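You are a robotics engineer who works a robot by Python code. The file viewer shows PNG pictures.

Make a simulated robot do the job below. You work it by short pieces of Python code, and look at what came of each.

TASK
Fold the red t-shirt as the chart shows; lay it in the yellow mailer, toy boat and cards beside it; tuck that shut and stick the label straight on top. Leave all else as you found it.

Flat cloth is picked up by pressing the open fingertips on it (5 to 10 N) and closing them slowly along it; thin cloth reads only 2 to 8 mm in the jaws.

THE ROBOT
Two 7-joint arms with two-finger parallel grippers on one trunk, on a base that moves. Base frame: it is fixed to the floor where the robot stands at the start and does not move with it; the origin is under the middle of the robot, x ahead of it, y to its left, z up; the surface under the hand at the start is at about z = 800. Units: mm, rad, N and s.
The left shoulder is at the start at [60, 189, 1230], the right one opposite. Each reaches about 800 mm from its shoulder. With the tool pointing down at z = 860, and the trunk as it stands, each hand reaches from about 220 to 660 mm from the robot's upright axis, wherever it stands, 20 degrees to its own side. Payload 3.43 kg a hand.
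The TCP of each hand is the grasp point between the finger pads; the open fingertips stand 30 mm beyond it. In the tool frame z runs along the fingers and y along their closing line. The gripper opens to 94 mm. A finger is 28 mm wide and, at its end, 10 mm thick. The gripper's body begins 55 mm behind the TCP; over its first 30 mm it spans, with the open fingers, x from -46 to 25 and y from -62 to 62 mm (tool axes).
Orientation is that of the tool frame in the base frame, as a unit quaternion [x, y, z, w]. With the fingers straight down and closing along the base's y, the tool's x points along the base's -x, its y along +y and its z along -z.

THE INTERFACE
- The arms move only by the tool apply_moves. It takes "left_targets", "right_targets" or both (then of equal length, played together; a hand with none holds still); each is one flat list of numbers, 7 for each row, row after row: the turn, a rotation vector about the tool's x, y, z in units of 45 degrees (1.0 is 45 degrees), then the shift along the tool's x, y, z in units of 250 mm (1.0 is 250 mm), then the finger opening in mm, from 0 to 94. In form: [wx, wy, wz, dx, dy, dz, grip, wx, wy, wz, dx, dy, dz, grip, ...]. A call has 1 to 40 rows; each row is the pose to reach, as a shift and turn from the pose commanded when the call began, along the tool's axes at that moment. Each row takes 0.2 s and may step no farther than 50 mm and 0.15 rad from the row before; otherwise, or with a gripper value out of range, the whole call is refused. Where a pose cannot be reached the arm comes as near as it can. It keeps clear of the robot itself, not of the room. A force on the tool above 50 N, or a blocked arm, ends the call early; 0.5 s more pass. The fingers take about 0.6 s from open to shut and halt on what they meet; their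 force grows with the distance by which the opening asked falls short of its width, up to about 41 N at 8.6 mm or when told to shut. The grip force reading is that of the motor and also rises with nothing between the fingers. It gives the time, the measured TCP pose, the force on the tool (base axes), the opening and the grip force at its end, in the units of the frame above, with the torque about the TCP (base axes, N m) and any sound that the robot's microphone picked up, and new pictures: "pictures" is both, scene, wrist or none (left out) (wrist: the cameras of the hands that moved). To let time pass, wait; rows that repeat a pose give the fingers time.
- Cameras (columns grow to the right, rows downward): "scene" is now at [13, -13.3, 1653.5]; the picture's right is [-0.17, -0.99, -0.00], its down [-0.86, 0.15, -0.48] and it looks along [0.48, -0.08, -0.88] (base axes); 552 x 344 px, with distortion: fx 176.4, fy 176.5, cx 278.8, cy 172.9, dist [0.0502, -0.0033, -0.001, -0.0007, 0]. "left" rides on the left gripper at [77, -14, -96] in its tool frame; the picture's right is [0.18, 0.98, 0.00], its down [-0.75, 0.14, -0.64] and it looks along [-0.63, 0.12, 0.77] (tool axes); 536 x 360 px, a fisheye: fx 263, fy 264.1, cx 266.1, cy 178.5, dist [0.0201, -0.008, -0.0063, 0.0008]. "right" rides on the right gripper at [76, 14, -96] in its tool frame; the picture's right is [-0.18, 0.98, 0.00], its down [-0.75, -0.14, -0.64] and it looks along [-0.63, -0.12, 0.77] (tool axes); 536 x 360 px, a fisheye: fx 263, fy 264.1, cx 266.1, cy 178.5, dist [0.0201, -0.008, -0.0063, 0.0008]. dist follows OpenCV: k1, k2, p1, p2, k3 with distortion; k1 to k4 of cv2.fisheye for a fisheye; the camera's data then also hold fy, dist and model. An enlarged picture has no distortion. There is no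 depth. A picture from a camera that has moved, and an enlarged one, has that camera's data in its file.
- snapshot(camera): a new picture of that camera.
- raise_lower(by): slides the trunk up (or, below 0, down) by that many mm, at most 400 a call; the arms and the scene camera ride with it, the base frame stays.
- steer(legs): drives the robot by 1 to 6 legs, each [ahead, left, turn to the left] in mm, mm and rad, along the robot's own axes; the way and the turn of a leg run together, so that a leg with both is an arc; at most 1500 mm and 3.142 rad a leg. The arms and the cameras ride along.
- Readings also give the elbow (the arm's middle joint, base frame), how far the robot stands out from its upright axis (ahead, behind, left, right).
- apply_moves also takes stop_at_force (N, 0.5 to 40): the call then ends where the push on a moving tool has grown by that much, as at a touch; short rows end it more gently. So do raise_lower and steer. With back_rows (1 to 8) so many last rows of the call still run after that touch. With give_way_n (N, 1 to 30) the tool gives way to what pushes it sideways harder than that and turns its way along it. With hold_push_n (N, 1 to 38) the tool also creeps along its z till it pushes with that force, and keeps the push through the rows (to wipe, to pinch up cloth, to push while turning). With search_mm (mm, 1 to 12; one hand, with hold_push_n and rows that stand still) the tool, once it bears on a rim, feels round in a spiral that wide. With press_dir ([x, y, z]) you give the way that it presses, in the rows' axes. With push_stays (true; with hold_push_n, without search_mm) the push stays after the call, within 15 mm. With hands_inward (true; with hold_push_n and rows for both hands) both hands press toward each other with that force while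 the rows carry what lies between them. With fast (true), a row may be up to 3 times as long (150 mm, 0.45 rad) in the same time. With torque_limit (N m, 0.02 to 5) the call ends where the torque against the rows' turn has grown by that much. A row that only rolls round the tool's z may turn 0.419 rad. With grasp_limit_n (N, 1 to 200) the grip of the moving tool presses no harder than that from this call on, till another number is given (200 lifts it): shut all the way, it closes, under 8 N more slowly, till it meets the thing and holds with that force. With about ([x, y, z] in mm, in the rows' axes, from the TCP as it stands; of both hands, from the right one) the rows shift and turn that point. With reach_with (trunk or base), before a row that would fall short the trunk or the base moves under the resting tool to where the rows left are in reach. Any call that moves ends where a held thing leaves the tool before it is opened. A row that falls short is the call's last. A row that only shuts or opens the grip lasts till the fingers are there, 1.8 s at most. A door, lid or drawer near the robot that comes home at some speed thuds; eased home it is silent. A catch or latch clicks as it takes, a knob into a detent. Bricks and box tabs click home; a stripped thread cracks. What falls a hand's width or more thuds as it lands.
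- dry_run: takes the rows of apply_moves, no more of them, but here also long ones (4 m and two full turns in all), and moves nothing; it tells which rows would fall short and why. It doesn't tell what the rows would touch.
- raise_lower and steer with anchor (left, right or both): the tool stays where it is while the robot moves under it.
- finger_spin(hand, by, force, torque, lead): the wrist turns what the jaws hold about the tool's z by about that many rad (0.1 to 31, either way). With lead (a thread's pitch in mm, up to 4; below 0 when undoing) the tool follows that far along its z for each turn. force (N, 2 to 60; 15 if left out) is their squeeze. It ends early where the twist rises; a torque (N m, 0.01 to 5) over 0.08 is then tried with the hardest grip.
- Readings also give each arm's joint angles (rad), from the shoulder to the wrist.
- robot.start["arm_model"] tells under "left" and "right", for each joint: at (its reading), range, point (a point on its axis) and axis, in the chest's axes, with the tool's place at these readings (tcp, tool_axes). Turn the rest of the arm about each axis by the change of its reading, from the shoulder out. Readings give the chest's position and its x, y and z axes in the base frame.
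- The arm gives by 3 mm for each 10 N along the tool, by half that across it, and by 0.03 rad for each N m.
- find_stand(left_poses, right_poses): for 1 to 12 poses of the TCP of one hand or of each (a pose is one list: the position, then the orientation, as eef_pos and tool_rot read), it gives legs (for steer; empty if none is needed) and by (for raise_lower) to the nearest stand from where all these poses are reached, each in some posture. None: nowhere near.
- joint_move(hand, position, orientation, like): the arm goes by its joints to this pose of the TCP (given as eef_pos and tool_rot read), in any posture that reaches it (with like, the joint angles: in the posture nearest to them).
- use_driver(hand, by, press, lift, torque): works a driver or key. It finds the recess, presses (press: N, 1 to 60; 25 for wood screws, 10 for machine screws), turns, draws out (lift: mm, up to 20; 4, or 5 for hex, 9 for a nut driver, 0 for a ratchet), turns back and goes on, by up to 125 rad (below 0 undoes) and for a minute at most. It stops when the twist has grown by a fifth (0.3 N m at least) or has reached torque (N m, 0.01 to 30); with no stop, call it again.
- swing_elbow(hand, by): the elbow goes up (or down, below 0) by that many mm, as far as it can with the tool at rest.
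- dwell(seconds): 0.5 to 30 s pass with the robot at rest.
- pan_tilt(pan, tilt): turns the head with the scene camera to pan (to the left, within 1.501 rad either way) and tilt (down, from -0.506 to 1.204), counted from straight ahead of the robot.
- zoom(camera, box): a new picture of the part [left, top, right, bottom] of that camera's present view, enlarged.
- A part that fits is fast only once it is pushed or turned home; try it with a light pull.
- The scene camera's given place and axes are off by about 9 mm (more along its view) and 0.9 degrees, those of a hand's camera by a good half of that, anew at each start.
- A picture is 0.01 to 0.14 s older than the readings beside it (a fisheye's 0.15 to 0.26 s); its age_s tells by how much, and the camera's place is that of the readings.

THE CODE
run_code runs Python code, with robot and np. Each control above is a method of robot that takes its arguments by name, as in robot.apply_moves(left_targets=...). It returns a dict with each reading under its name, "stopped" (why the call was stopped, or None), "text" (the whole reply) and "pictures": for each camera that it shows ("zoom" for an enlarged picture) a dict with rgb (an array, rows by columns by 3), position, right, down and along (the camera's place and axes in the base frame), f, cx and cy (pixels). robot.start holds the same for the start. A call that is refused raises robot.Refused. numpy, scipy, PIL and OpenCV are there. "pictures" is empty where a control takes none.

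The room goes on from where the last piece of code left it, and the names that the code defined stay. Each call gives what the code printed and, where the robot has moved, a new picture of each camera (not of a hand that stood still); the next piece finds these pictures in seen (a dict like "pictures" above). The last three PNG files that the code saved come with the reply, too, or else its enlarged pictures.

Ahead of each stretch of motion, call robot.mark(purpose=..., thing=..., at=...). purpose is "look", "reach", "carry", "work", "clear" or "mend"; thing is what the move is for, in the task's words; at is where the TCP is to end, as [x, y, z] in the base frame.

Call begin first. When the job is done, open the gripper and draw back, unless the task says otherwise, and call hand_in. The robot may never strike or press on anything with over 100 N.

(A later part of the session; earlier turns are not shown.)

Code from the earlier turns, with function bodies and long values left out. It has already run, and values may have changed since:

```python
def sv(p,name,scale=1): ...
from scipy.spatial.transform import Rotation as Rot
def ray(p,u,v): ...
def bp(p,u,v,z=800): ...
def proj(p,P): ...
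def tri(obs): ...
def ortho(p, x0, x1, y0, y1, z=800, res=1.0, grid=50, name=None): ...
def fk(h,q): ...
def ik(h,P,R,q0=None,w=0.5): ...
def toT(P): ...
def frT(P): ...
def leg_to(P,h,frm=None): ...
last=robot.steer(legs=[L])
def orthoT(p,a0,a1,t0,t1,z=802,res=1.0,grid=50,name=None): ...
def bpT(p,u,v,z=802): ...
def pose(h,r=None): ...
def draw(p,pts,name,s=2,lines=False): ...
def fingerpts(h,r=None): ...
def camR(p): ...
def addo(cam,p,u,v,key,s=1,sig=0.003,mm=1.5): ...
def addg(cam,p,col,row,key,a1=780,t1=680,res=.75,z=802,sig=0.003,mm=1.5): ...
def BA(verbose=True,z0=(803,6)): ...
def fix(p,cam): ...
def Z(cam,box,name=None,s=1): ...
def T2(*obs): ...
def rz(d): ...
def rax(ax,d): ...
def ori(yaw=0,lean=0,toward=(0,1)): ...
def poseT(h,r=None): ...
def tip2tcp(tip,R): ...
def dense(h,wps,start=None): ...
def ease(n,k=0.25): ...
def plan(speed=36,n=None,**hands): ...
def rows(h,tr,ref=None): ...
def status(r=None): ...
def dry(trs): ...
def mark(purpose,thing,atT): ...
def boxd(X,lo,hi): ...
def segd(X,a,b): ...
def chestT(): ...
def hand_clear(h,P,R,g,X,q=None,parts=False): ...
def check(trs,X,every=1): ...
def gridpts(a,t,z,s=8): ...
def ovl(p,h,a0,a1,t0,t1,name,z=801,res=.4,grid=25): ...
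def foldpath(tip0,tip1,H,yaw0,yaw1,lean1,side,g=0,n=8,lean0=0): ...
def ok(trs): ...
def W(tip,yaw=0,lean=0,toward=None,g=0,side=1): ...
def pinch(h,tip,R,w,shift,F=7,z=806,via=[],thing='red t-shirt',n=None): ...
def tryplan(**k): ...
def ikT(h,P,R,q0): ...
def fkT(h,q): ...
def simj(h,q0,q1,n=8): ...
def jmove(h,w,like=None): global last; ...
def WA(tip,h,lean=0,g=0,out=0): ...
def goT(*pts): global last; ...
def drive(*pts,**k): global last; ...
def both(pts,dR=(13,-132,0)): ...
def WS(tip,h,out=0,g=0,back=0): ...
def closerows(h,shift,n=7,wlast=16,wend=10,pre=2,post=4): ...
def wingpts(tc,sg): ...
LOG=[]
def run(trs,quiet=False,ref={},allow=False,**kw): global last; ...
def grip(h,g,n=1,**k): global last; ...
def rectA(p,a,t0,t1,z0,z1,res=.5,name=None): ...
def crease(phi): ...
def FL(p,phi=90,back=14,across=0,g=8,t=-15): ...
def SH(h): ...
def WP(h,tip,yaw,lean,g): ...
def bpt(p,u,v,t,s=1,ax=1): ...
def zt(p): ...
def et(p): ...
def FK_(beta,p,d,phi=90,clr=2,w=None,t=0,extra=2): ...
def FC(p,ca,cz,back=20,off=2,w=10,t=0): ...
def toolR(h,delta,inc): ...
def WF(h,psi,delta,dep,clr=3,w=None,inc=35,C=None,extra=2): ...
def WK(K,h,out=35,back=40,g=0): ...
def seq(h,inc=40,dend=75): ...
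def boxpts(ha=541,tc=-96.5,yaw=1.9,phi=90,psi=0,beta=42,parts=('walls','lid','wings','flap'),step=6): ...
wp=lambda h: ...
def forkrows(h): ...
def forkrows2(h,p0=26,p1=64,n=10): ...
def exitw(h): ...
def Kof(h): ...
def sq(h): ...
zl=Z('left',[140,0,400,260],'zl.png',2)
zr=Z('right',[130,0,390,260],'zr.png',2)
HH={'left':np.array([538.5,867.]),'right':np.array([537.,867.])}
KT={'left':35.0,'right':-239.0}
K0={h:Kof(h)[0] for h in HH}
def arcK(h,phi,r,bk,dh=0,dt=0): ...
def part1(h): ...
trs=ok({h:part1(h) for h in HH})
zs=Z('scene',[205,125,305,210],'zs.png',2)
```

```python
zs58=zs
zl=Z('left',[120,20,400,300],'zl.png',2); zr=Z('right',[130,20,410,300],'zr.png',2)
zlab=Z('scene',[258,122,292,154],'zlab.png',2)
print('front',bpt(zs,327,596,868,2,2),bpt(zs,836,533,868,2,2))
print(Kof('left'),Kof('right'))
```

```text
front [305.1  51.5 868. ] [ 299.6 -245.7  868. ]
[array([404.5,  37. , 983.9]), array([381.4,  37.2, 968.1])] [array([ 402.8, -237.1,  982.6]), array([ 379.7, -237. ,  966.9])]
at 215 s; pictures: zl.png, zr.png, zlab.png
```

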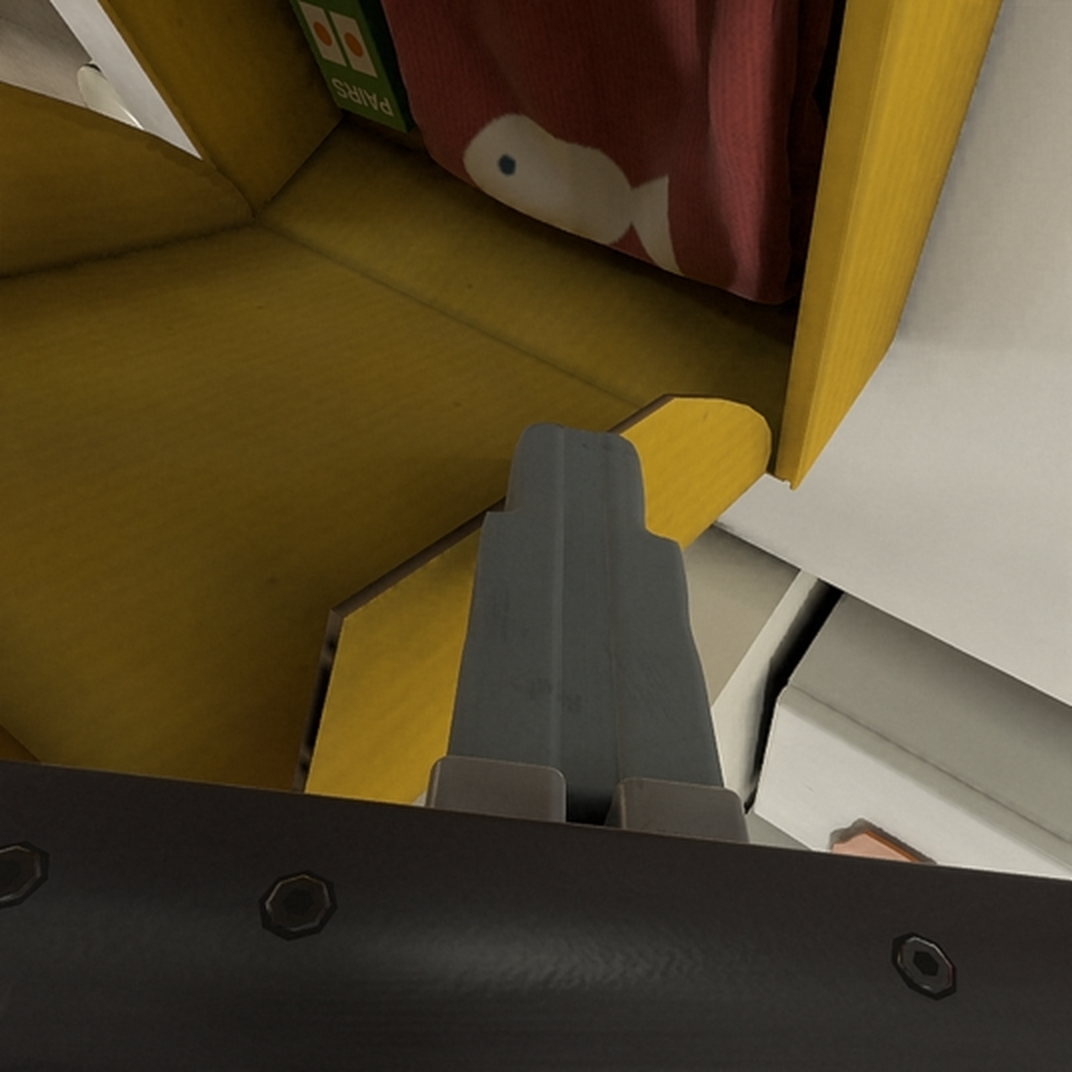

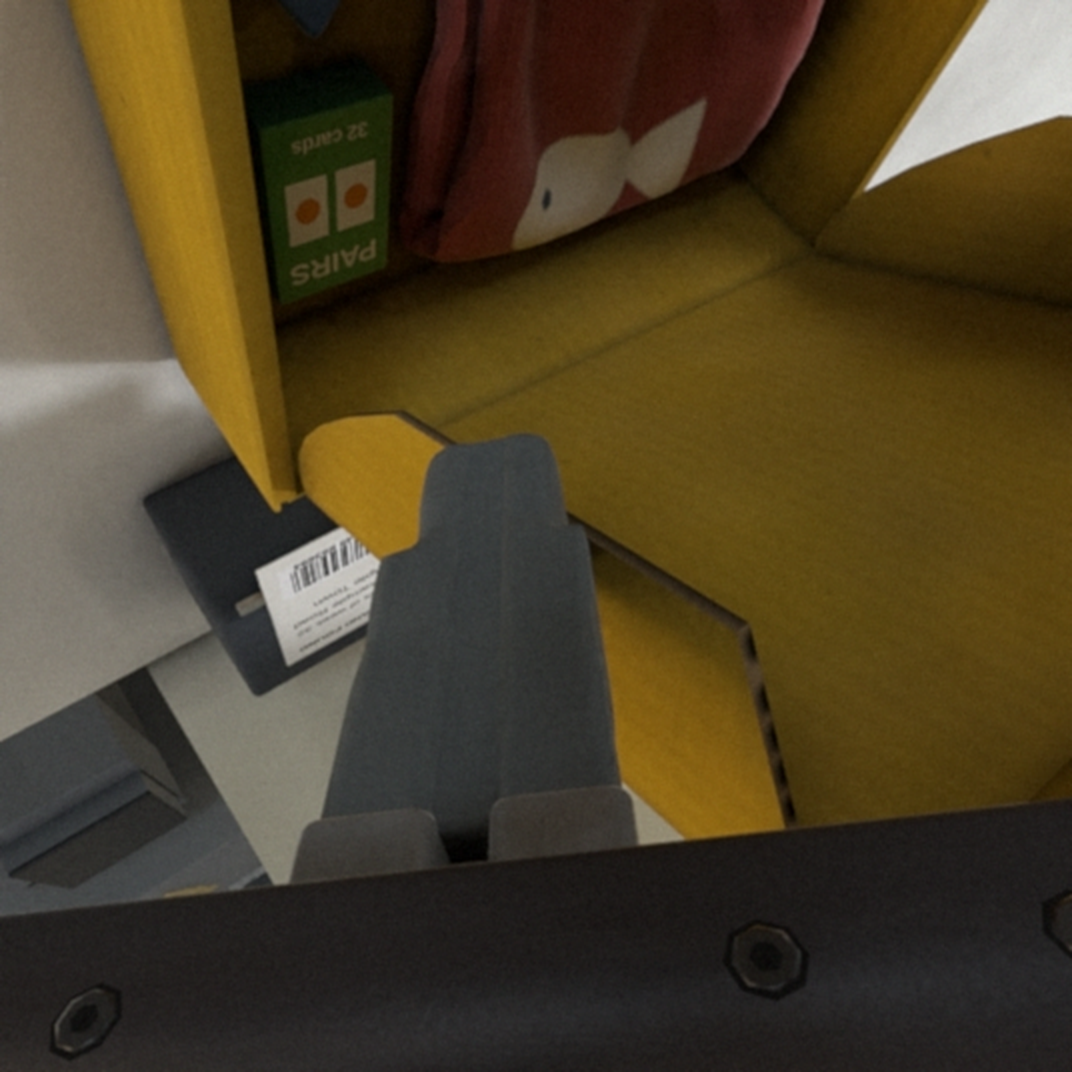

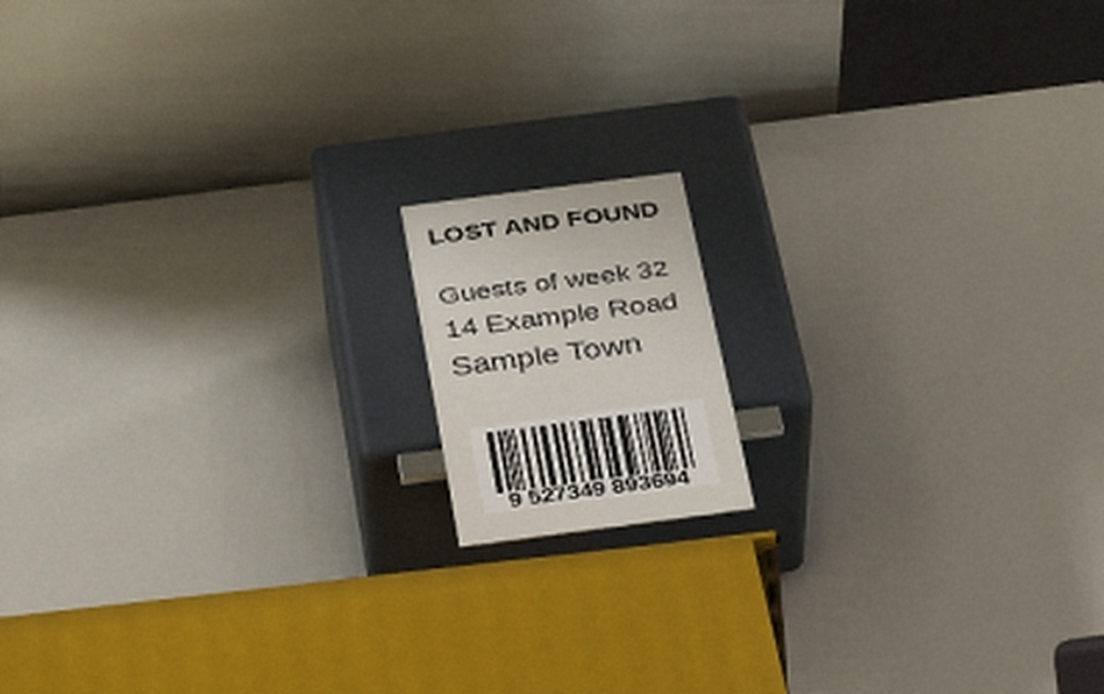

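```python
tL=bpt(zl,338,616,37.5,2,1); kL=bpt(zl,675,397,37.5,2,1); tR=bpt(zr,743,630,-239,2,1); kR=bpt(zr,397,413,-239,2,1)
print(tL,kL,tR,kR)
for t,k,h in((tL,kL,'left'),(tR,kR,'right')):
    d=t-k; ph=np.arctan2(d[2],-d[0]); K=Kof(h)[0]; us=np.array([-np.cos(ph),0,np.sin(ph)]); un=np.array([-np.sin(ph),0,-np.cos(ph)])
    print(h,'phi',np.degrees(ph).round(1),'K from tip: s',((K-t)@us).round(1),'w',((K-t)@un).round(1))
print('top corners',bpt(zs,249,237,35,2,1),bpt(zs,797,175,-236,2,1))
for ph in(56,58,60):
    z=867+233*np.sin(np.radians(ph)); print(ph,bpt(zs,249,237,z,2,2),bpt(zs,797,175,z,2,2),535-233*np.cos(np.radians(ph)))
print('label FR',T2((zr,256,570,2),(zlab,756,507,2)),'far R',T2((zr,288,666,2),(zlab,681,172,2)))
LAB=np.array([bpt(zlab,u,v,871,2,2) for u,v in[(401,207),(681,172),(756,507),(460,546)]]); print(LAB)
print('bar',[bpt(zlab,u,v,868,2,2) for u,v in[(398,455),(402,476),(779,407),(783,428)]])
print('block top',[bpt(zlab,u,v,869,2,2) for u,v in[(312,150),(740,98),(808,392),(358,452)]],'bottom',bpt(zlab,800,568,799,2,2))
```

```text
[ 375.8   37.5 1010.5] [423.9  37.5 926.4] [ 369.2 -239.  1010.8] [ 420.7 -239.   927.9]
left phi 60.2 K from tip: s -37.3 w -11.7
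right phi 58.2 K from tip: s -41.7 w -13.7
top corners [ 408.7   35.  1078.3] [ 419.1 -236.  1060.2]
56 [ 422.2   40.5 1060.2] [ 419.1 -236.  1060.2] 404.70805349131604
58 [ 418.9   39.1 1064.6] [ 415.9 -235.3 1064.6] 411.52881143366324
60 [ 415.8   37.9 1068.8] [ 412.8 -234.6 1068.8] 418.5
label FR (array([ 565., -263.,  875.]), [0.8, 0.8]) far R (array([ 675., -262.,  876.]), [0.7, 0.7])
[[ 678.9 -186.2  871. ]
 [ 679.9 -261.7  871. ]
 [ 567.1 -263.   871. ]
 [ 566.2 -187.2  871. ]]
bar [array([ 599.4, -175.4,  868. ]), array([ 592.5, -175.6,  868. ]), array([ 600.1, -274.7,  868. ]), array([ 593.2, -274.5,  868. ])]
block top [array([ 704.1, -165.1,  869. ]), array([ 705.3, -281.9,  869. ]), array([ 603.1, -282.8,  869. ]), array([ 601.1, -165.4,  869. ])] bottom [ 598.7 -282.8  799. ]
at 215 s; pictures: none, as the robot has not moved
```

```python
def arcK2(h,phi,r,bk,out,dh,dt):
    v=np.array([HH[h][0]-K0[h][0],K0[h][2]-HH[h][1]]); an=np.arctan2(v[1],v[0])-np.radians(90-phi)
    return WK([HH[h][0]+dh-r*np.cos(an),KT[h]+dt,HH[h][1]+r*np.sin(an)],h,out,bk,0)
def part2(h):
    s=1 if h=='left' else -1
    return [arcK2(h,58-32.5*u,177.5,34-21*u,35-3*u,-37*(u*u*(3-2*u)),1.3+1.0*u-s*min(1,3*u)) for u in ease(13)]
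trs=ok({h:part2(h) for h in HH})
print([(x[0]+30*x[1][:,2]).round(0) for x in trs['left']])
check(trs,boxpts(498,-100.5,1,parts=('walls',),step=3),1)
mark('work',"mailer's lid",trs['left'][-1][0])
r=run(trs,pictures='both',allow=True)
zs=Z('scene',[210,135,310,220],'zs.png',2)
```

```text
[array([394.,  44., 969.]), array([390.,  44., 965.]), array([382.,  44., 958.]), array([373.,  44., 951.]), array([363.,  44., 943.]), array([353.,  44., 935.]), array([344.,  44., 927.]), array([335.,  44., 918.]), array([327.,  44., 910.]), array([320.,  45., 901.]), array([316.,  45., 893.]), array([314.,  45., 888.]), array([314.,  45., 885.])]
left [(87, 'f1'), (82, 'f1'), (76, 'f1'), (69, 'f1'), (62, 'f1'), (54, 'f1'), (46, 'f1'), (38, 'f1'), (30, 'f1'), (22, 'f1'), (15, 'f1'), (9, 'f1'), (7, 'f1')] q [ 0.43  0.72  0.64  1.92 -1.45 -0.6   0.91]
right [(86, 'f2'), (82, 'f2'), (75, 'f2'), (68, 'f2'), (61, 'f2'), (53, 'f2'), (46, 'f2'), (38, 'f2'), (30, 'f2'), (22, 'f2'), (15, 'f2'), (10, 'f2'), (8, 'f2')] q [ 0.21  0.32  1.26  1.57  1.72  0.6  -1.99]
left tcp [308.   59.6 910.4] tip [313.8  43.8 885.5] z [ 0.19 -0.53 -0.83] F [ 0.2  0.1 -0.1] w 0.0 gf 28.8
right tcp [ 305.7 -260.5  909.6] tip [ 311.2 -244.6  884.8] z [ 0.18  0.53 -0.83] F [-0.6  0.1  0.2] w 0.0 gf 0.2
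stopped None t 217.6 chest [ -29. -132. 1234.]
["left joints allow a turn about the tool's z of: [4.538, -2.269]", "right joints allow a turn about the tool's z of: [5.411, -1.396]", 'stops so far: 1, the hardest at 71 N']
at 218 s; pictures: scene, right, left, zs.png
```

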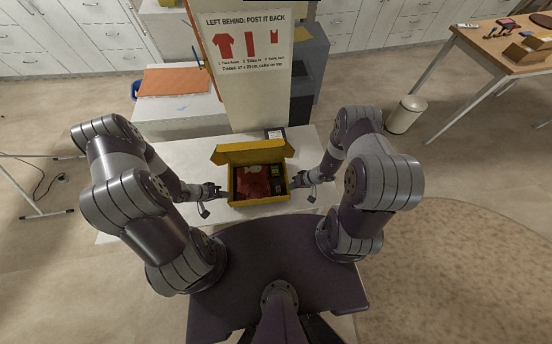

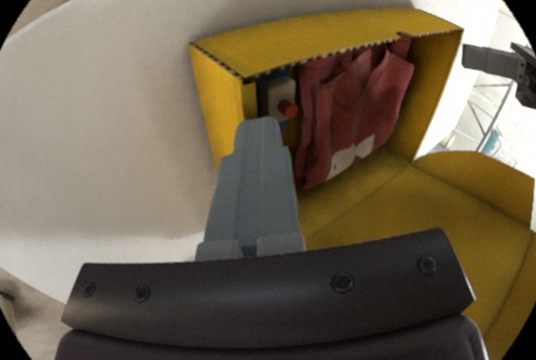

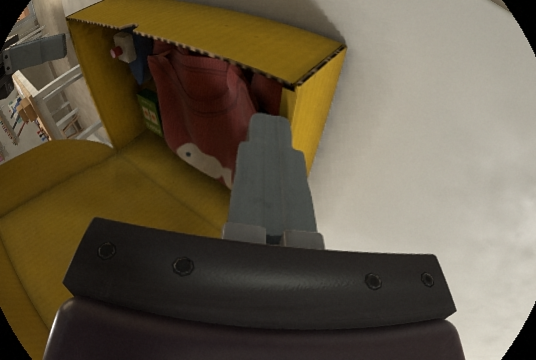

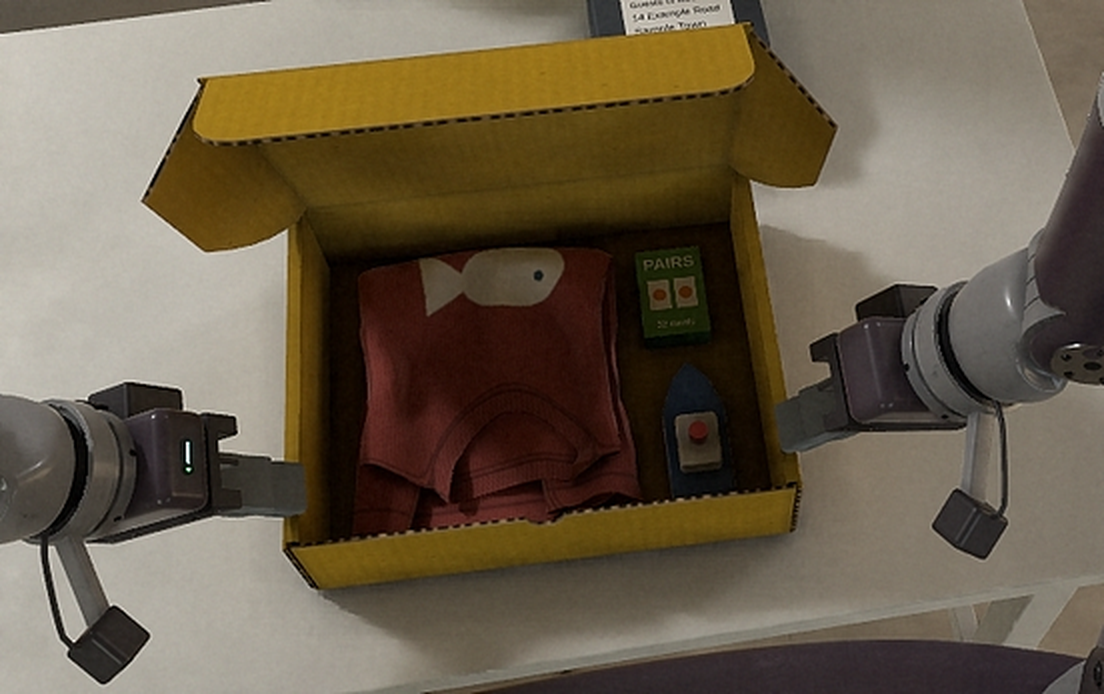

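```python
print(LOG[-1][:900])
zl=Z('left',[0,60,300,360],'zl.png',2); zr=Z('right',[236,30,536,330],'zr.png',2)
```

```text
time: 217.6
left_eef_pos: [285.7, 129.7, 910.4]
left_tool_rot: [-0.081, 0.953, -0.257, 0.14]
left_ft_force: [0.2, 0.1, -0.1]
left_moment: [-0.01, 0.01, -0.01]
left_grip_width: 0.0
left_gripper_force: 28.8
left_joint angles: [0.429, 0.717, 0.641, 1.927, -1.445, -0.597, 0.902]
left_elbow: [223.9, 227.1, 1354.0]
right_eef_pos: [358.0, -182.2, 909.6]
right_tool_rot: [-0.144, 0.945, 0.285, 0.072]
right_ft_force: [-0.6, 0.0, 0.2]
right_moment: [-0.03, -0.06, -0.05]
right_grip_width: 0.0
right_gripper_force: 0.2
right_joint angles: [0.208, 0.307, 1.267, 1.567, 1.7, 0.597, -1.972]
right_elbow: [310.8, -299.0, 1350.0]
left joints allow a turn about the tool's z of: [4.538, -2.269]
right joints allow a turn about the tool's z of: [5.411, -1.396]
trunk travel left (down, up): [-802.0, 188.0]
robot x, y, heading: [4.5, -134.4, 0.239]
stands out: [380.0, 260.0, 360.0, 300.0]
chest position: [2.8, -13
at 218 s; pictures: zl.png, zr.png
```

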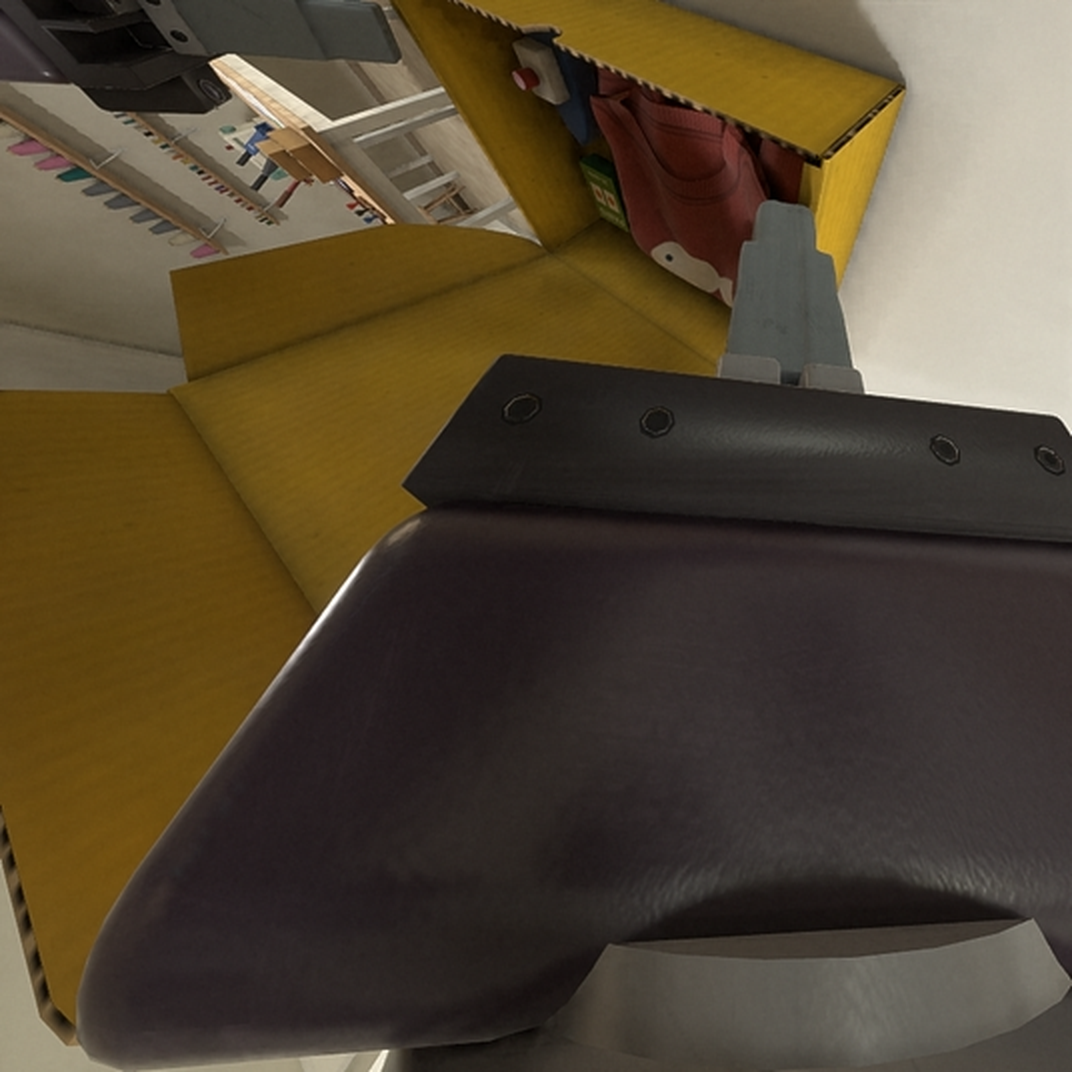

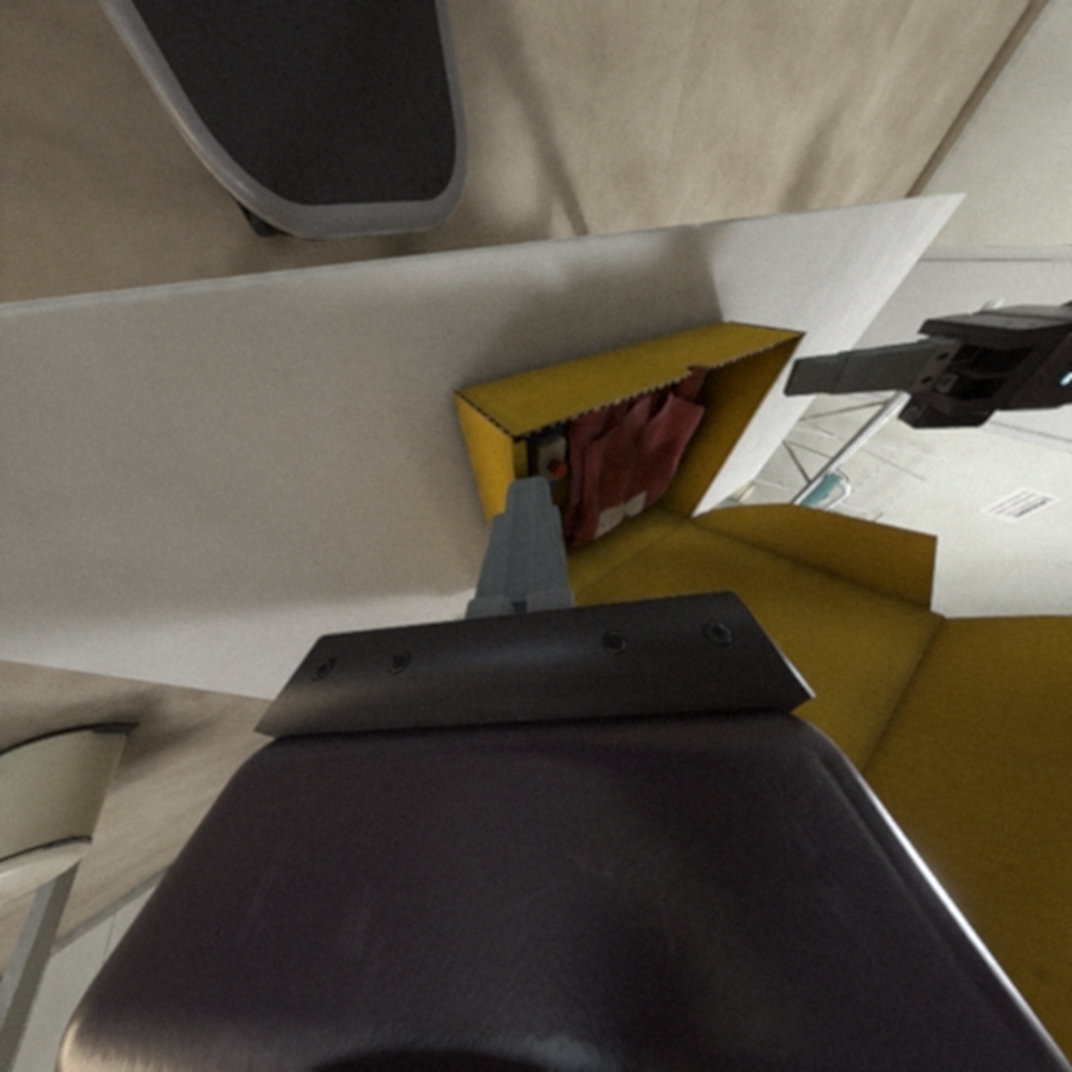

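```python
print('R tip',T2((zl,170,271,2),(zs,837,125,2)))
print('R top',T2((zl,170,388,2),(zs,750,23,2)))
print('L tip',T2((zr,937,537,2),(zs,142,201,2)))
print('L top',T2((zr,944,615,2),(zs,197,79,2)))
print('FL',T2((zl,822,165,2),(zs,285,546,2)),T2((zr,803,334,2),(zs,285,546,2)))
print('FR',T2((zr,514,441,2),(zs,801,482,2)))
print('front',bpt(zs,285,546,868,2,2),bpt(zs,801,482,868,2,2))
print('hinge',bpt(zs,303,210,868,2,2),bpt(zs,732,163,868,2,2))
print('back outer',bpt(zs,288,222,870,2,2),bpt(zs,750,180,870,2,2))
```

```text
R tip (array([ 402., -276., 1048.]), [0.5, 0.5])
R top (array([ 440., -236., 1089.]), [1.1, 1.1])
L tip (array([ 411.,   78., 1045.]), [0.1, 0.1])
L top (array([ 448.,   38., 1088.]), [0.8, 0.8])
FL (array([284.,  51., 875.]), [0.9, 0.9]) (array([286.,  52., 869.]), [0.4, 0.4])
FR (array([ 279., -245.,  874.]), [1.0, 1.0])
front [286.3  52.5 868. ] [ 280.4 -245.8  868. ]
hinge [513.3  37.7 868. ] [ 508. -242.  868.]
back outer [504.2  46.9 870. ] [ 491.7 -251.2  870. ]
at 218 s; pictures: none, as the robot has not moved
```

```python
HG={'left':np.array([519.,38.5,867.]),'right':np.array([516.,-243.,867.])}   # outer face of wing at the hinge, told frames
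YAW=1.3
def lidfr(h,phi):
    p=np.radians(phi); Ry=rz(-YAW); sg=1 if h=='left' else -1
    return Ry@np.array([-np.cos(p),0,np.sin(p)]),Ry@np.array([np.sin(p),0,np.cos(p)]),Ry@np.array([0,-sg,0.])
def WD(h,phi,psi,s=150,w=35,gam=50,tau=35,g=48,off=0,cam=1,dh=0,dn=0,din=0):
    "straddle: leading tip corner of the lower pad at wing point (s,w); off: drawn back along u"
    us,un,ui=lidfr(h,phi); ga,ta,ps=np.radians([gam,tau,psi])
    u=-np.cos(ga)*un+np.sin(ga)*ui; yu=np.sin(ga)*un+np.cos(ga)*ui
    z=np.cos(ta)*u-np.sin(ta)*us; xl=np.cos(ta)*us+np.sin(ta)*u; x=cam*xl
    R=np.stack([x,np.cross(z,x),z],1)
    L=HG[h]+[dh,0,0]+s*us+(1.5+dn-w*np.sin(ps))*un+(din-w*np.cos(ps))*ui-off*u
    return (L+g/2*yu-14*xl-30*z,R,g)
for h in('left','right'):
  for gam,tau in[(50,30),(50,45),(60,45),(50,60)]:
    q=np.array(last[h+'_joint angles']); o=[]
    for ph,ps,ta,off in[(72,50,tau,25),(72,93,tau,0),(50,93,tau,0),(25,93,min(tau,30),0)]:
        x=WD(h,ph,ps,gam=gam,tau=ta,off=off); q,e,er=ikT(h,x[0],x[1],q)
        X=boxpts(516,-101,1.3,ph,min(ps,90),42,step=5); m=hand_clear(h,x[0],x[1],x[2],X,q,True)
        print(h,gam,ta,ph,x[1][:,2].round(2),'err',round(e,1),round(er,2),q.round(2),{k:round(v) for k,v in m.items() if k in('body','cam','f1b','f2b')})
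```

```text
left 50 30 72 [-0.39 -0.65 -0.65] err 30.4 0.31 [ 0.35  1.3  -0.22  1.3  -2.49 -1.41  3.  ] {'f1b': 47, 'f2b': 49, 'body': 94, 'cam': 100}
left 50 30 72 [-0.39 -0.65 -0.65] err 24.8 0.27 [ 0.28  1.25 -0.22  1.47 -2.43 -1.31  3.  ] {'f1b': 15, 'f2b': 17, 'body': 45, 'cam': 58}
left 50 30 50 [-0.12 -0.66 -0.74] err 0.0 0.0 [ 0.29  1.1  -0.14  1.74 -2.35 -1.    2.79] {'f1b': 15, 'f2b': 17, 'body': 45, 'cam': 58}
left 50 30 25 [ 0.2  -0.67 -0.72] err 0.0 0.0 [ 0.39  0.99  0.17  1.94 -1.71 -0.78  1.74] {'f1b': 15, 'f2b': 18, 'body': 45, 'cam': 58}
left 50 45 72 [-0.23 -0.54 -0.81] err 21.1 0.26 [ 0.33  1.13 -0.22  1.54 -2.46 -1.11  3.  ] {'f1b': 43, 'f2b': 45, 'body': 77, 'cam': 77}
left 50 45 72 [-0.23 -0.54 -0.81] err 17.8 0.22 [ 0.25  1.09 -0.22  1.7  -2.39 -1.01  3.  ] {'f1b': 12, 'f2b': 14, 'body': 29, 'cam': 39}
left 50 45 50 [ 0.09 -0.54 -0.83] err 0.0 0.0 [ 0.26  0.93 -0.1   2.   -2.08 -0.68  2.55] {'f1b': 12, 'f2b': 14, 'body': 29, 'cam': 39}
left 50 30 25 [ 0.2  -0.67 -0.72] err 0.0 0.0 [ 0.39  1.03  0.09  1.99 -1.7  -0.78  1.73] {'f1b': 15, 'f2b': 18, 'body': 45, 'cam': 58}
left 60 45 72 [-0.13 -0.61 -0.78] err 20.6 0.24 [ 0.38  1.12 -0.22  1.64 -2.33 -1.05  3.  ] {'f1b': 39, 'f2b': 51, 'body': 74, 'cam': 80}
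left 60 45 72 [-0.13 -0.61 -0.78] err 17.0 0.2 [ 0.29  1.08 -0.22  1.77 -2.25 -0.96  3.  ] {'f1b': 13, 'f2b': 16, 'body': 33, 'cam': 40}
left 60 45 50 [ 0.17 -0.62 -0.77] err 0.0 0.0 [ 0.33  0.96 -0.1   2.03 -1.92 -0.75  2.47] {'f1b': 13, 'f2b': 17, 'body': 33, 'cam': 40}
left 60 30 25 [ 0.25 -0.76 -0.6 ] err 0.0 0.0 [ 0.47  1.14  0.03  1.97 -1.72 -0.92  1.74] {'f1b': 17, 'f2b': 19, 'body': 50, 'cam': 62}
left 50 60 72 [-0.05 -0.38 -0.92] err 15.1 0.2 [ 0.28  0.98 -0.22  1.78 -2.41 -0.78  3.  ] {'f1b': 37, 'f2b': 40, 'body': 58, 'cam': 45}
left 50 60 72 [-0.05 -0.38 -0.92] err 13.0 0.17 [ 0.19  0.94 -0.22  1.91 -2.33 -0.68  3.  ] {'f1b': 7, 'f2b': 11, 'body': 11, 'cam': 20}
left 50 60 50 [ 0.3  -0.39 -0.87] err 0.0 0.0 [ 0.2   0.63  0.26  2.04 -1.49 -0.46  2.04] {'f1b': 7, 'f2b': 11, 'body': 11, 'cam': 20}
left 50 30 25 [ 0.2  -0.67 -0.72] err 0.0 0.0 [ 0.39  0.92  0.31  1.86 -1.73 -0.78  1.76] {'f1b': 15, 'f2b': 18, 'body': 45, 'cam': 58}
right 50 30 72 [-0.36  0.67 -0.65] err 28.7 0.34 [ 0.18  1.1  -0.21  1.66  0.74  0.96  0.13] {'f1b': 53, 'f2b': 51, 'body': 98, 'cam': 101}
right 50 30 72 [-0.36  0.67 -0.65] err 22.4 0.27 [ 0.1   1.1  -0.22  1.71  0.79  0.96  0.13] {'f1b': 20, 'f2b': 17, 'body': 49, 'cam': 59}
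right 50 30 50 [-0.09  0.67 -0.74] err 0.0 0.0 [ 0.16  1.06 -0.15  1.86  0.96  0.9  -0.37] {'f1b': 20, 'f2b': 17, 'body': 48, 'cam': 58}
right 50 30 25 [ 0.23  0.66 -0.72] err 0.0 0.0 [ 0.21  0.95  0.22  2.03  1.76  0.78 -1.54] {'f1b': 19, 'f2b': 17, 'body': 48, 'cam': 57}
right 50 45 72 [-0.2   0.55 -0.81] err 11.6 0.13 [ 0.16  1.06 -0.21  1.62  0.64  0.96  0.23] {'f1b': 49, 'f2b': 47, 'body': 81, 'cam': 79}
right 50 45 72 [-0.2   0.55 -0.81] err 5.7 0.07 [ 0.08  1.06 -0.22  1.67  0.68  0.96  0.24] {'f1b': 17, 'f2b': 14, 'body': 32, 'cam': 41}
right 50 45 50 [ 0.12  0.54 -0.83] err 0.0 0.0 [ 0.11  0.83  0.04  2.01  1.3   0.61 -0.64] {'f1b': 17, 'f2b': 14, 'body': 32, 'cam': 40}
right 50 30 25 [ 0.23  0.66 -0.72] err 0.0 0.0 [ 0.21  0.89  0.33  1.96  1.74  0.78 -1.52] {'f1b': 19, 'f2b': 17, 'body': 48, 'cam': 57}
right 60 45 72 [-0.1   0.61 -0.78] err 7.5 0.09 [ 0.21  1.06 -0.21  1.67  0.75  0.96  0.23] {'f1b': 55, 'f2b': 43, 'body': 78, 'cam': 82}
right 60 45 72 [-0.1   0.61 -0.78] err 1.9 0.02 [ 0.13  1.06 -0.22  1.71  0.81  0.96  0.23] {'f1b': 20, 'f2b': 15, 'body': 37, 'cam': 42}
right 60 45 50 [ 0.2   0.61 -0.77] err 0.0 0.0 [ 0.17  0.84  0.06  2.05  1.49  0.69 -0.77] {'f1b': 20, 'f2b': 15, 'body': 37, 'cam': 41}
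right 60 30 25 [ 0.29  0.74 -0.6 ] err 0.0 0.0 [ 0.3   1.01  0.27  1.97  1.72  0.94 -1.52] {'f1b': 21, 'f2b': 19, 'body': 53, 'cam': 61}
right 50 60 72 [-0.03  0.38 -0.92] err 0.0 0.0 [0.11 0.61 0.57 1.18 0.5  0.92 0.4 ] {'f1b': 44, 'f2b': 41, 'body': 62, 'cam': 47}
right 50 60 72 [-0.03  0.38 -0.92] err 0.0 0.0 [0.01 0.53 0.63 1.27 0.55 0.82 0.42] {'f1b': 14, 'f2b': 10, 'body': 13, 'cam': 22}
right 50 60 50 [ 0.32  0.38 -0.87] err 0.0 0.0 [ 0.01 -0.11  1.48  1.24  1.14  0.43 -0.28] {'f1b': 13, 'f2b': 10, 'body': 13, 'cam': 21}
right 50 30 25 [ 0.23  0.66 -0.72] err 0.0 0.0 [ 0.21  0.16  1.66  0.92  1.3   0.8  -0.89] {'f1b': 19, 'f2b': 17, 'body': 48, 'cam': 57}
at 218 s; pictures: none, as the robot has not moved
```

```python
HG={'left':np.array([518.,36.5,867.]),'right':np.array([516.,-242.,867.])}
def WL(phi,psi,off=0,tau=35,gam=46,g=50,s=150,w=34,**k): return WD('left',phi,psi,s,w,gam,tau,g,off,-1,**k)
def WR(phi,psi,back=30,out=35,off=0,s=172,wF=57,dh=0,din=0):
    us,un,ui=lidfr('right',phi); ps=np.radians(min(psi,90)); wK=wF-27.4
    K=HG['right']+[dh,0,0]+s*us+(1.5-wF*np.sin(ps)+27.4)*un+(-wF*np.cos(ps)-off+din+wK*np.tan(np.radians(max(0,psi-90))))*ui
    return WK(K,'right',out,back,0)
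for h,ws in(('left',[(WL(72,50,22),72,50),(WL(72,50),72,50),(WL(72,70),72,70),(WL(72,93),72,90),(WL(50,93),50,90),(WL(24,93,tau=25),24,90)]),
            ('right',[(WR(72,50,off=14),72,50),(WR(72,50),72,50),(WR(72,70),72,70),(WR(72,94),72,90),(WR(50,94,24),50,90),(WR(24,94,14),24,90)])):
    q=np.array(last[h+'_joint angles'])
    for x,ph,ps in ws:
        q,e,er=ikT(h,x[0],x[1],q)
        X=boxpts(516,-102,1.3,ph,ps,42,step=4); m=hand_clear(h,x[0],x[1],x[2],X,q,True)
        print(h,ph,ps,(x[0]+30*x[1][:,2]).round(0),x[1][:,2].round(2),'err',round(e,1),q.round(2),{k:round(v) for k,v in m.items()})
```

```text
left 72 50 [ 489.   63. 1003.] [-0.38 -0.58 -0.72] err 0.0 [ 0.25  1.32  0.    0.78 -2.65 -1.65  0.3 ] {'f1': 26, 'f2': 22, 'f1b': 43, 'f2b': 41, 'body': 71, 'cam': 154, 'wrist': 120, 'fore': 130}
left 72 50 [474.  48. 998.] [-0.38 -0.58 -0.72] err 0.0 [ 0.23  1.21  0.07  0.92 -2.64 -1.54  0.26] {'f1': 11, 'f2': 0, 'f1b': 24, 'f2b': 19, 'body': 49, 'cam': 132, 'wrist': 98, 'fore': 129}
left 72 70 [469.  38. 997.] [-0.38 -0.58 -0.72] err 0.0 [ 0.21  1.17  0.1   0.97 -2.63 -1.5   0.25] {'f1': 5, 'f2': 1, 'f1b': 18, 'f2b': 17, 'body': 38, 'cam': 120, 'wrist': 86, 'fore': 126}
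left 72 90 [466.  24. 996.] [-0.38 -0.58 -0.72] err 0.0 [ 0.19  1.15  0.11  1.01 -2.62 -1.47  0.26] {'f1': 3, 'f2': 0, 'f1b': 16, 'f2b': 12, 'body': 27, 'cam': 109, 'wrist': 75, 'fore': 120}
left 50 90 [422.  25. 967.] [-0.08 -0.59 -0.81] err 0.0 [ 0.25  0.74  0.44  1.47 -2.38 -0.92 -0.31] {'f1': 3, 'f2': 0, 'f1b': 17, 'f2b': 12, 'body': 27, 'cam': 109, 'wrist': 76, 'fore': 134}
left 24 90 [388.  25. 913.] [ 0.12 -0.65 -0.75] err 0.0 [ 0.34  0.65  0.8   1.46 -1.98 -0.79 -1.1 ] {'f1': 4, 'f2': 0, 'f1b': 19, 'f2b': 13, 'body': 40, 'cam': 110, 'wrist': 88, 'fore': 146}
right 72 50 [ 438. -299. 1014.] [ 0.41  0.57 -0.71] err 0.0 [ 0.36  0.21  0.98  1.54  1.41  0.76 -1.77] {'f1': 15, 'f2': 22, 'f1b': 21, 'f2b': 34, 'body': 60, 'cam': 99, 'wrist': 104, 'fore': 165}
right 72 50 [ 439. -285. 1014.] [ 0.41  0.57 -0.71] err 0.0 [ 0.32  0.19  1.    1.55  1.45  0.74 -1.78] {'f1': 5, 'f2': 12, 'f1b': 8, 'f2b': 21, 'body': 52, 'cam': 91, 'wrist': 93, 'fore': 152}
right 72 70 [ 430. -268. 1011.] [ 0.41  0.57 -0.71] err 0.0 [ 0.27  0.15  1.04  1.58  1.53  0.72 -1.82] {'f1': 3, 'f2': 11, 'f1b': 10, 'f2b': 23, 'body': 42, 'cam': 91, 'wrist': 88, 'fore': 138}
right 72 90 [ 427. -246. 1010.] [ 0.41  0.57 -0.71] err 0.0 [ 0.21  0.12  1.08  1.59  1.6   0.7  -1.84] {'f1': 0, 'f2': 7, 'f1b': 9, 'f2b': 22, 'body': 20, 'cam': 89, 'wrist': 68, 'fore': 119}
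right 50 90 [ 374. -245.  970.] [ 0.33  0.57 -0.75] err 0.0 [ 0.23  0.12  1.17  1.64  1.63  0.69 -1.91] {'f1': 0, 'f2': 7, 'f1b': 9, 'f2b': 22, 'body': 21, 'cam': 57, 'wrist': 74, 'fore': 127}
right 24 90 [ 335. -244.  902.] [ 0.2   0.57 -0.79] err 0.0 [ 0.23  0.33  1.19  1.55  1.59  0.65 -1.87] {'f1': 0, 'f2': 7, 'f1b': 9, 'f2b': 22, 'body': 39, 'cam': 75, 'wrist': 84, 'fore': 144}
at 218 s; pictures: none, as the robot has not moved
```

```python
from scipy.spatial.transform import Slerp
def mid(h,tip,Rt,u,g):
    R0=poseT(h)[1]; R=Slerp([0,1],Rot.from_matrix([R0,Rt]))(u).as_matrix(); return (tip2tcp(tip,R),R,g)
pl=WL(72,50,20); pr=WR(72,50,off=12)
wl=[mid('left',[335,85,920],pl[1],.18,10),mid('left',[415,128,975],pl[1],.58,40),mid('left',[485,100,1002],pl[1],.92,50),pl]
wr=[mid('right',[330,-283,915],pr[1],.2,0),mid('right',[395,-312,980],pr[1],.7,0),pr]
trs=ok(plan(speed=42,left=wl,right=wr)); print(len(trs['left']))
X=boxpts(516,-102,1.3,72,50,42,step=4); check(trs,X,1)
```

```text
23
left [(10, 'f1'), (17, 'f1'), (27, 'f1'), (39, 'f2'), (52, 'f2'), (64, 'f2'), (65, 'body'), (64, 'body'), (56, 'f1'), (48, 'f1'), (43, 'f1'), (41, 'f1'), (39, 'f1'), (40, 'f1'), (40, 'f2'), (39, 'f2'), (40, 'f2'), (42, 'f2'), (43, 'f2'), (41, 'f2'), (33, 'f2'), (25, 'f2'), (20, 'f2')] q [ 0.25  1.33 -0.05  0.84 -2.65 -1.63  0.29]
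right [(12, 'f2'), (16, 'f2'), (21, 'f2'), (29, 'f1'), (37, 'f1'), (46, 'f1'), (55, 'f1'), (55, 'body'), (50, 'body'), (47, 'body'), (45, 'body'), (46, 'body'), (46, 'f1'), (38, 'f1'), (31, 'f1'), (26, 'f1'), (23, 'f1'), (21, 'f1'), (18, 'f1'), (15, 'f1'), (13, 'f1'), (13, 'f1'), (14, 'f1')] q [ 0.35  0.23  0.95  1.57  1.43  0.76 -1.79]
at 218 s; pictures: scene
```

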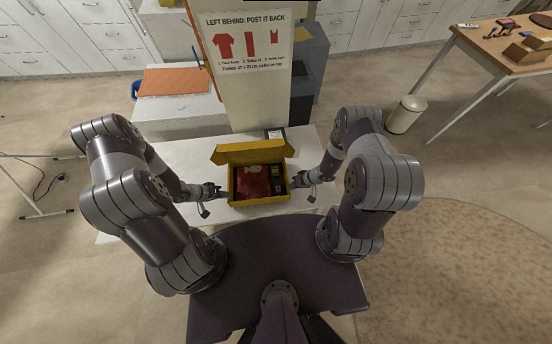

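```python
mark('mend',"mailer's lid and side wings",trs['left'][-1][0])
r=run(trs,pictures='both',allow=True)
print(last['left_joint angles'],last['right_joint angles'])
zl=Z('left',[120,0,420,300],'zl.png',2); zr=Z('right',[110,0,410,300],'zr.png',2); zs=Z('scene',[200,125,305,195],'zs.png',2)
```

```text
left tcp [ 499.8   79.9 1023.1] tip [ 488.4   62.5 1001.5] z [-0.38 -0.58 -0.72] F [ 0.3  0.  -0.2] w 49.4 gf 0.1
right tcp [ 426.6 -313.9 1035.5] tip [ 438.9 -296.7 1014.1] z [ 0.41  0.57 -0.71] F [-0.8 -0.   0. ] w 0.0 gf 0.0
stopped None t 222.7 chest [ -28. -132. 1234.]
["left joints allow a turn about the tool's z of: [3.316, -2.618]", "right joints allow a turn about the tool's z of: [5.061, -1.571]", 'stops so far: 1, the hardest at 71 N']
[0.25, 1.312, -0.01, 0.819, -2.656, -1.634, 0.288] [0.346, 0.23, 0.929, 1.599, 1.445, 0.749, -1.806]
at 223 s; pictures: scene, right, left, zl.png, zr.png, zs.png
```

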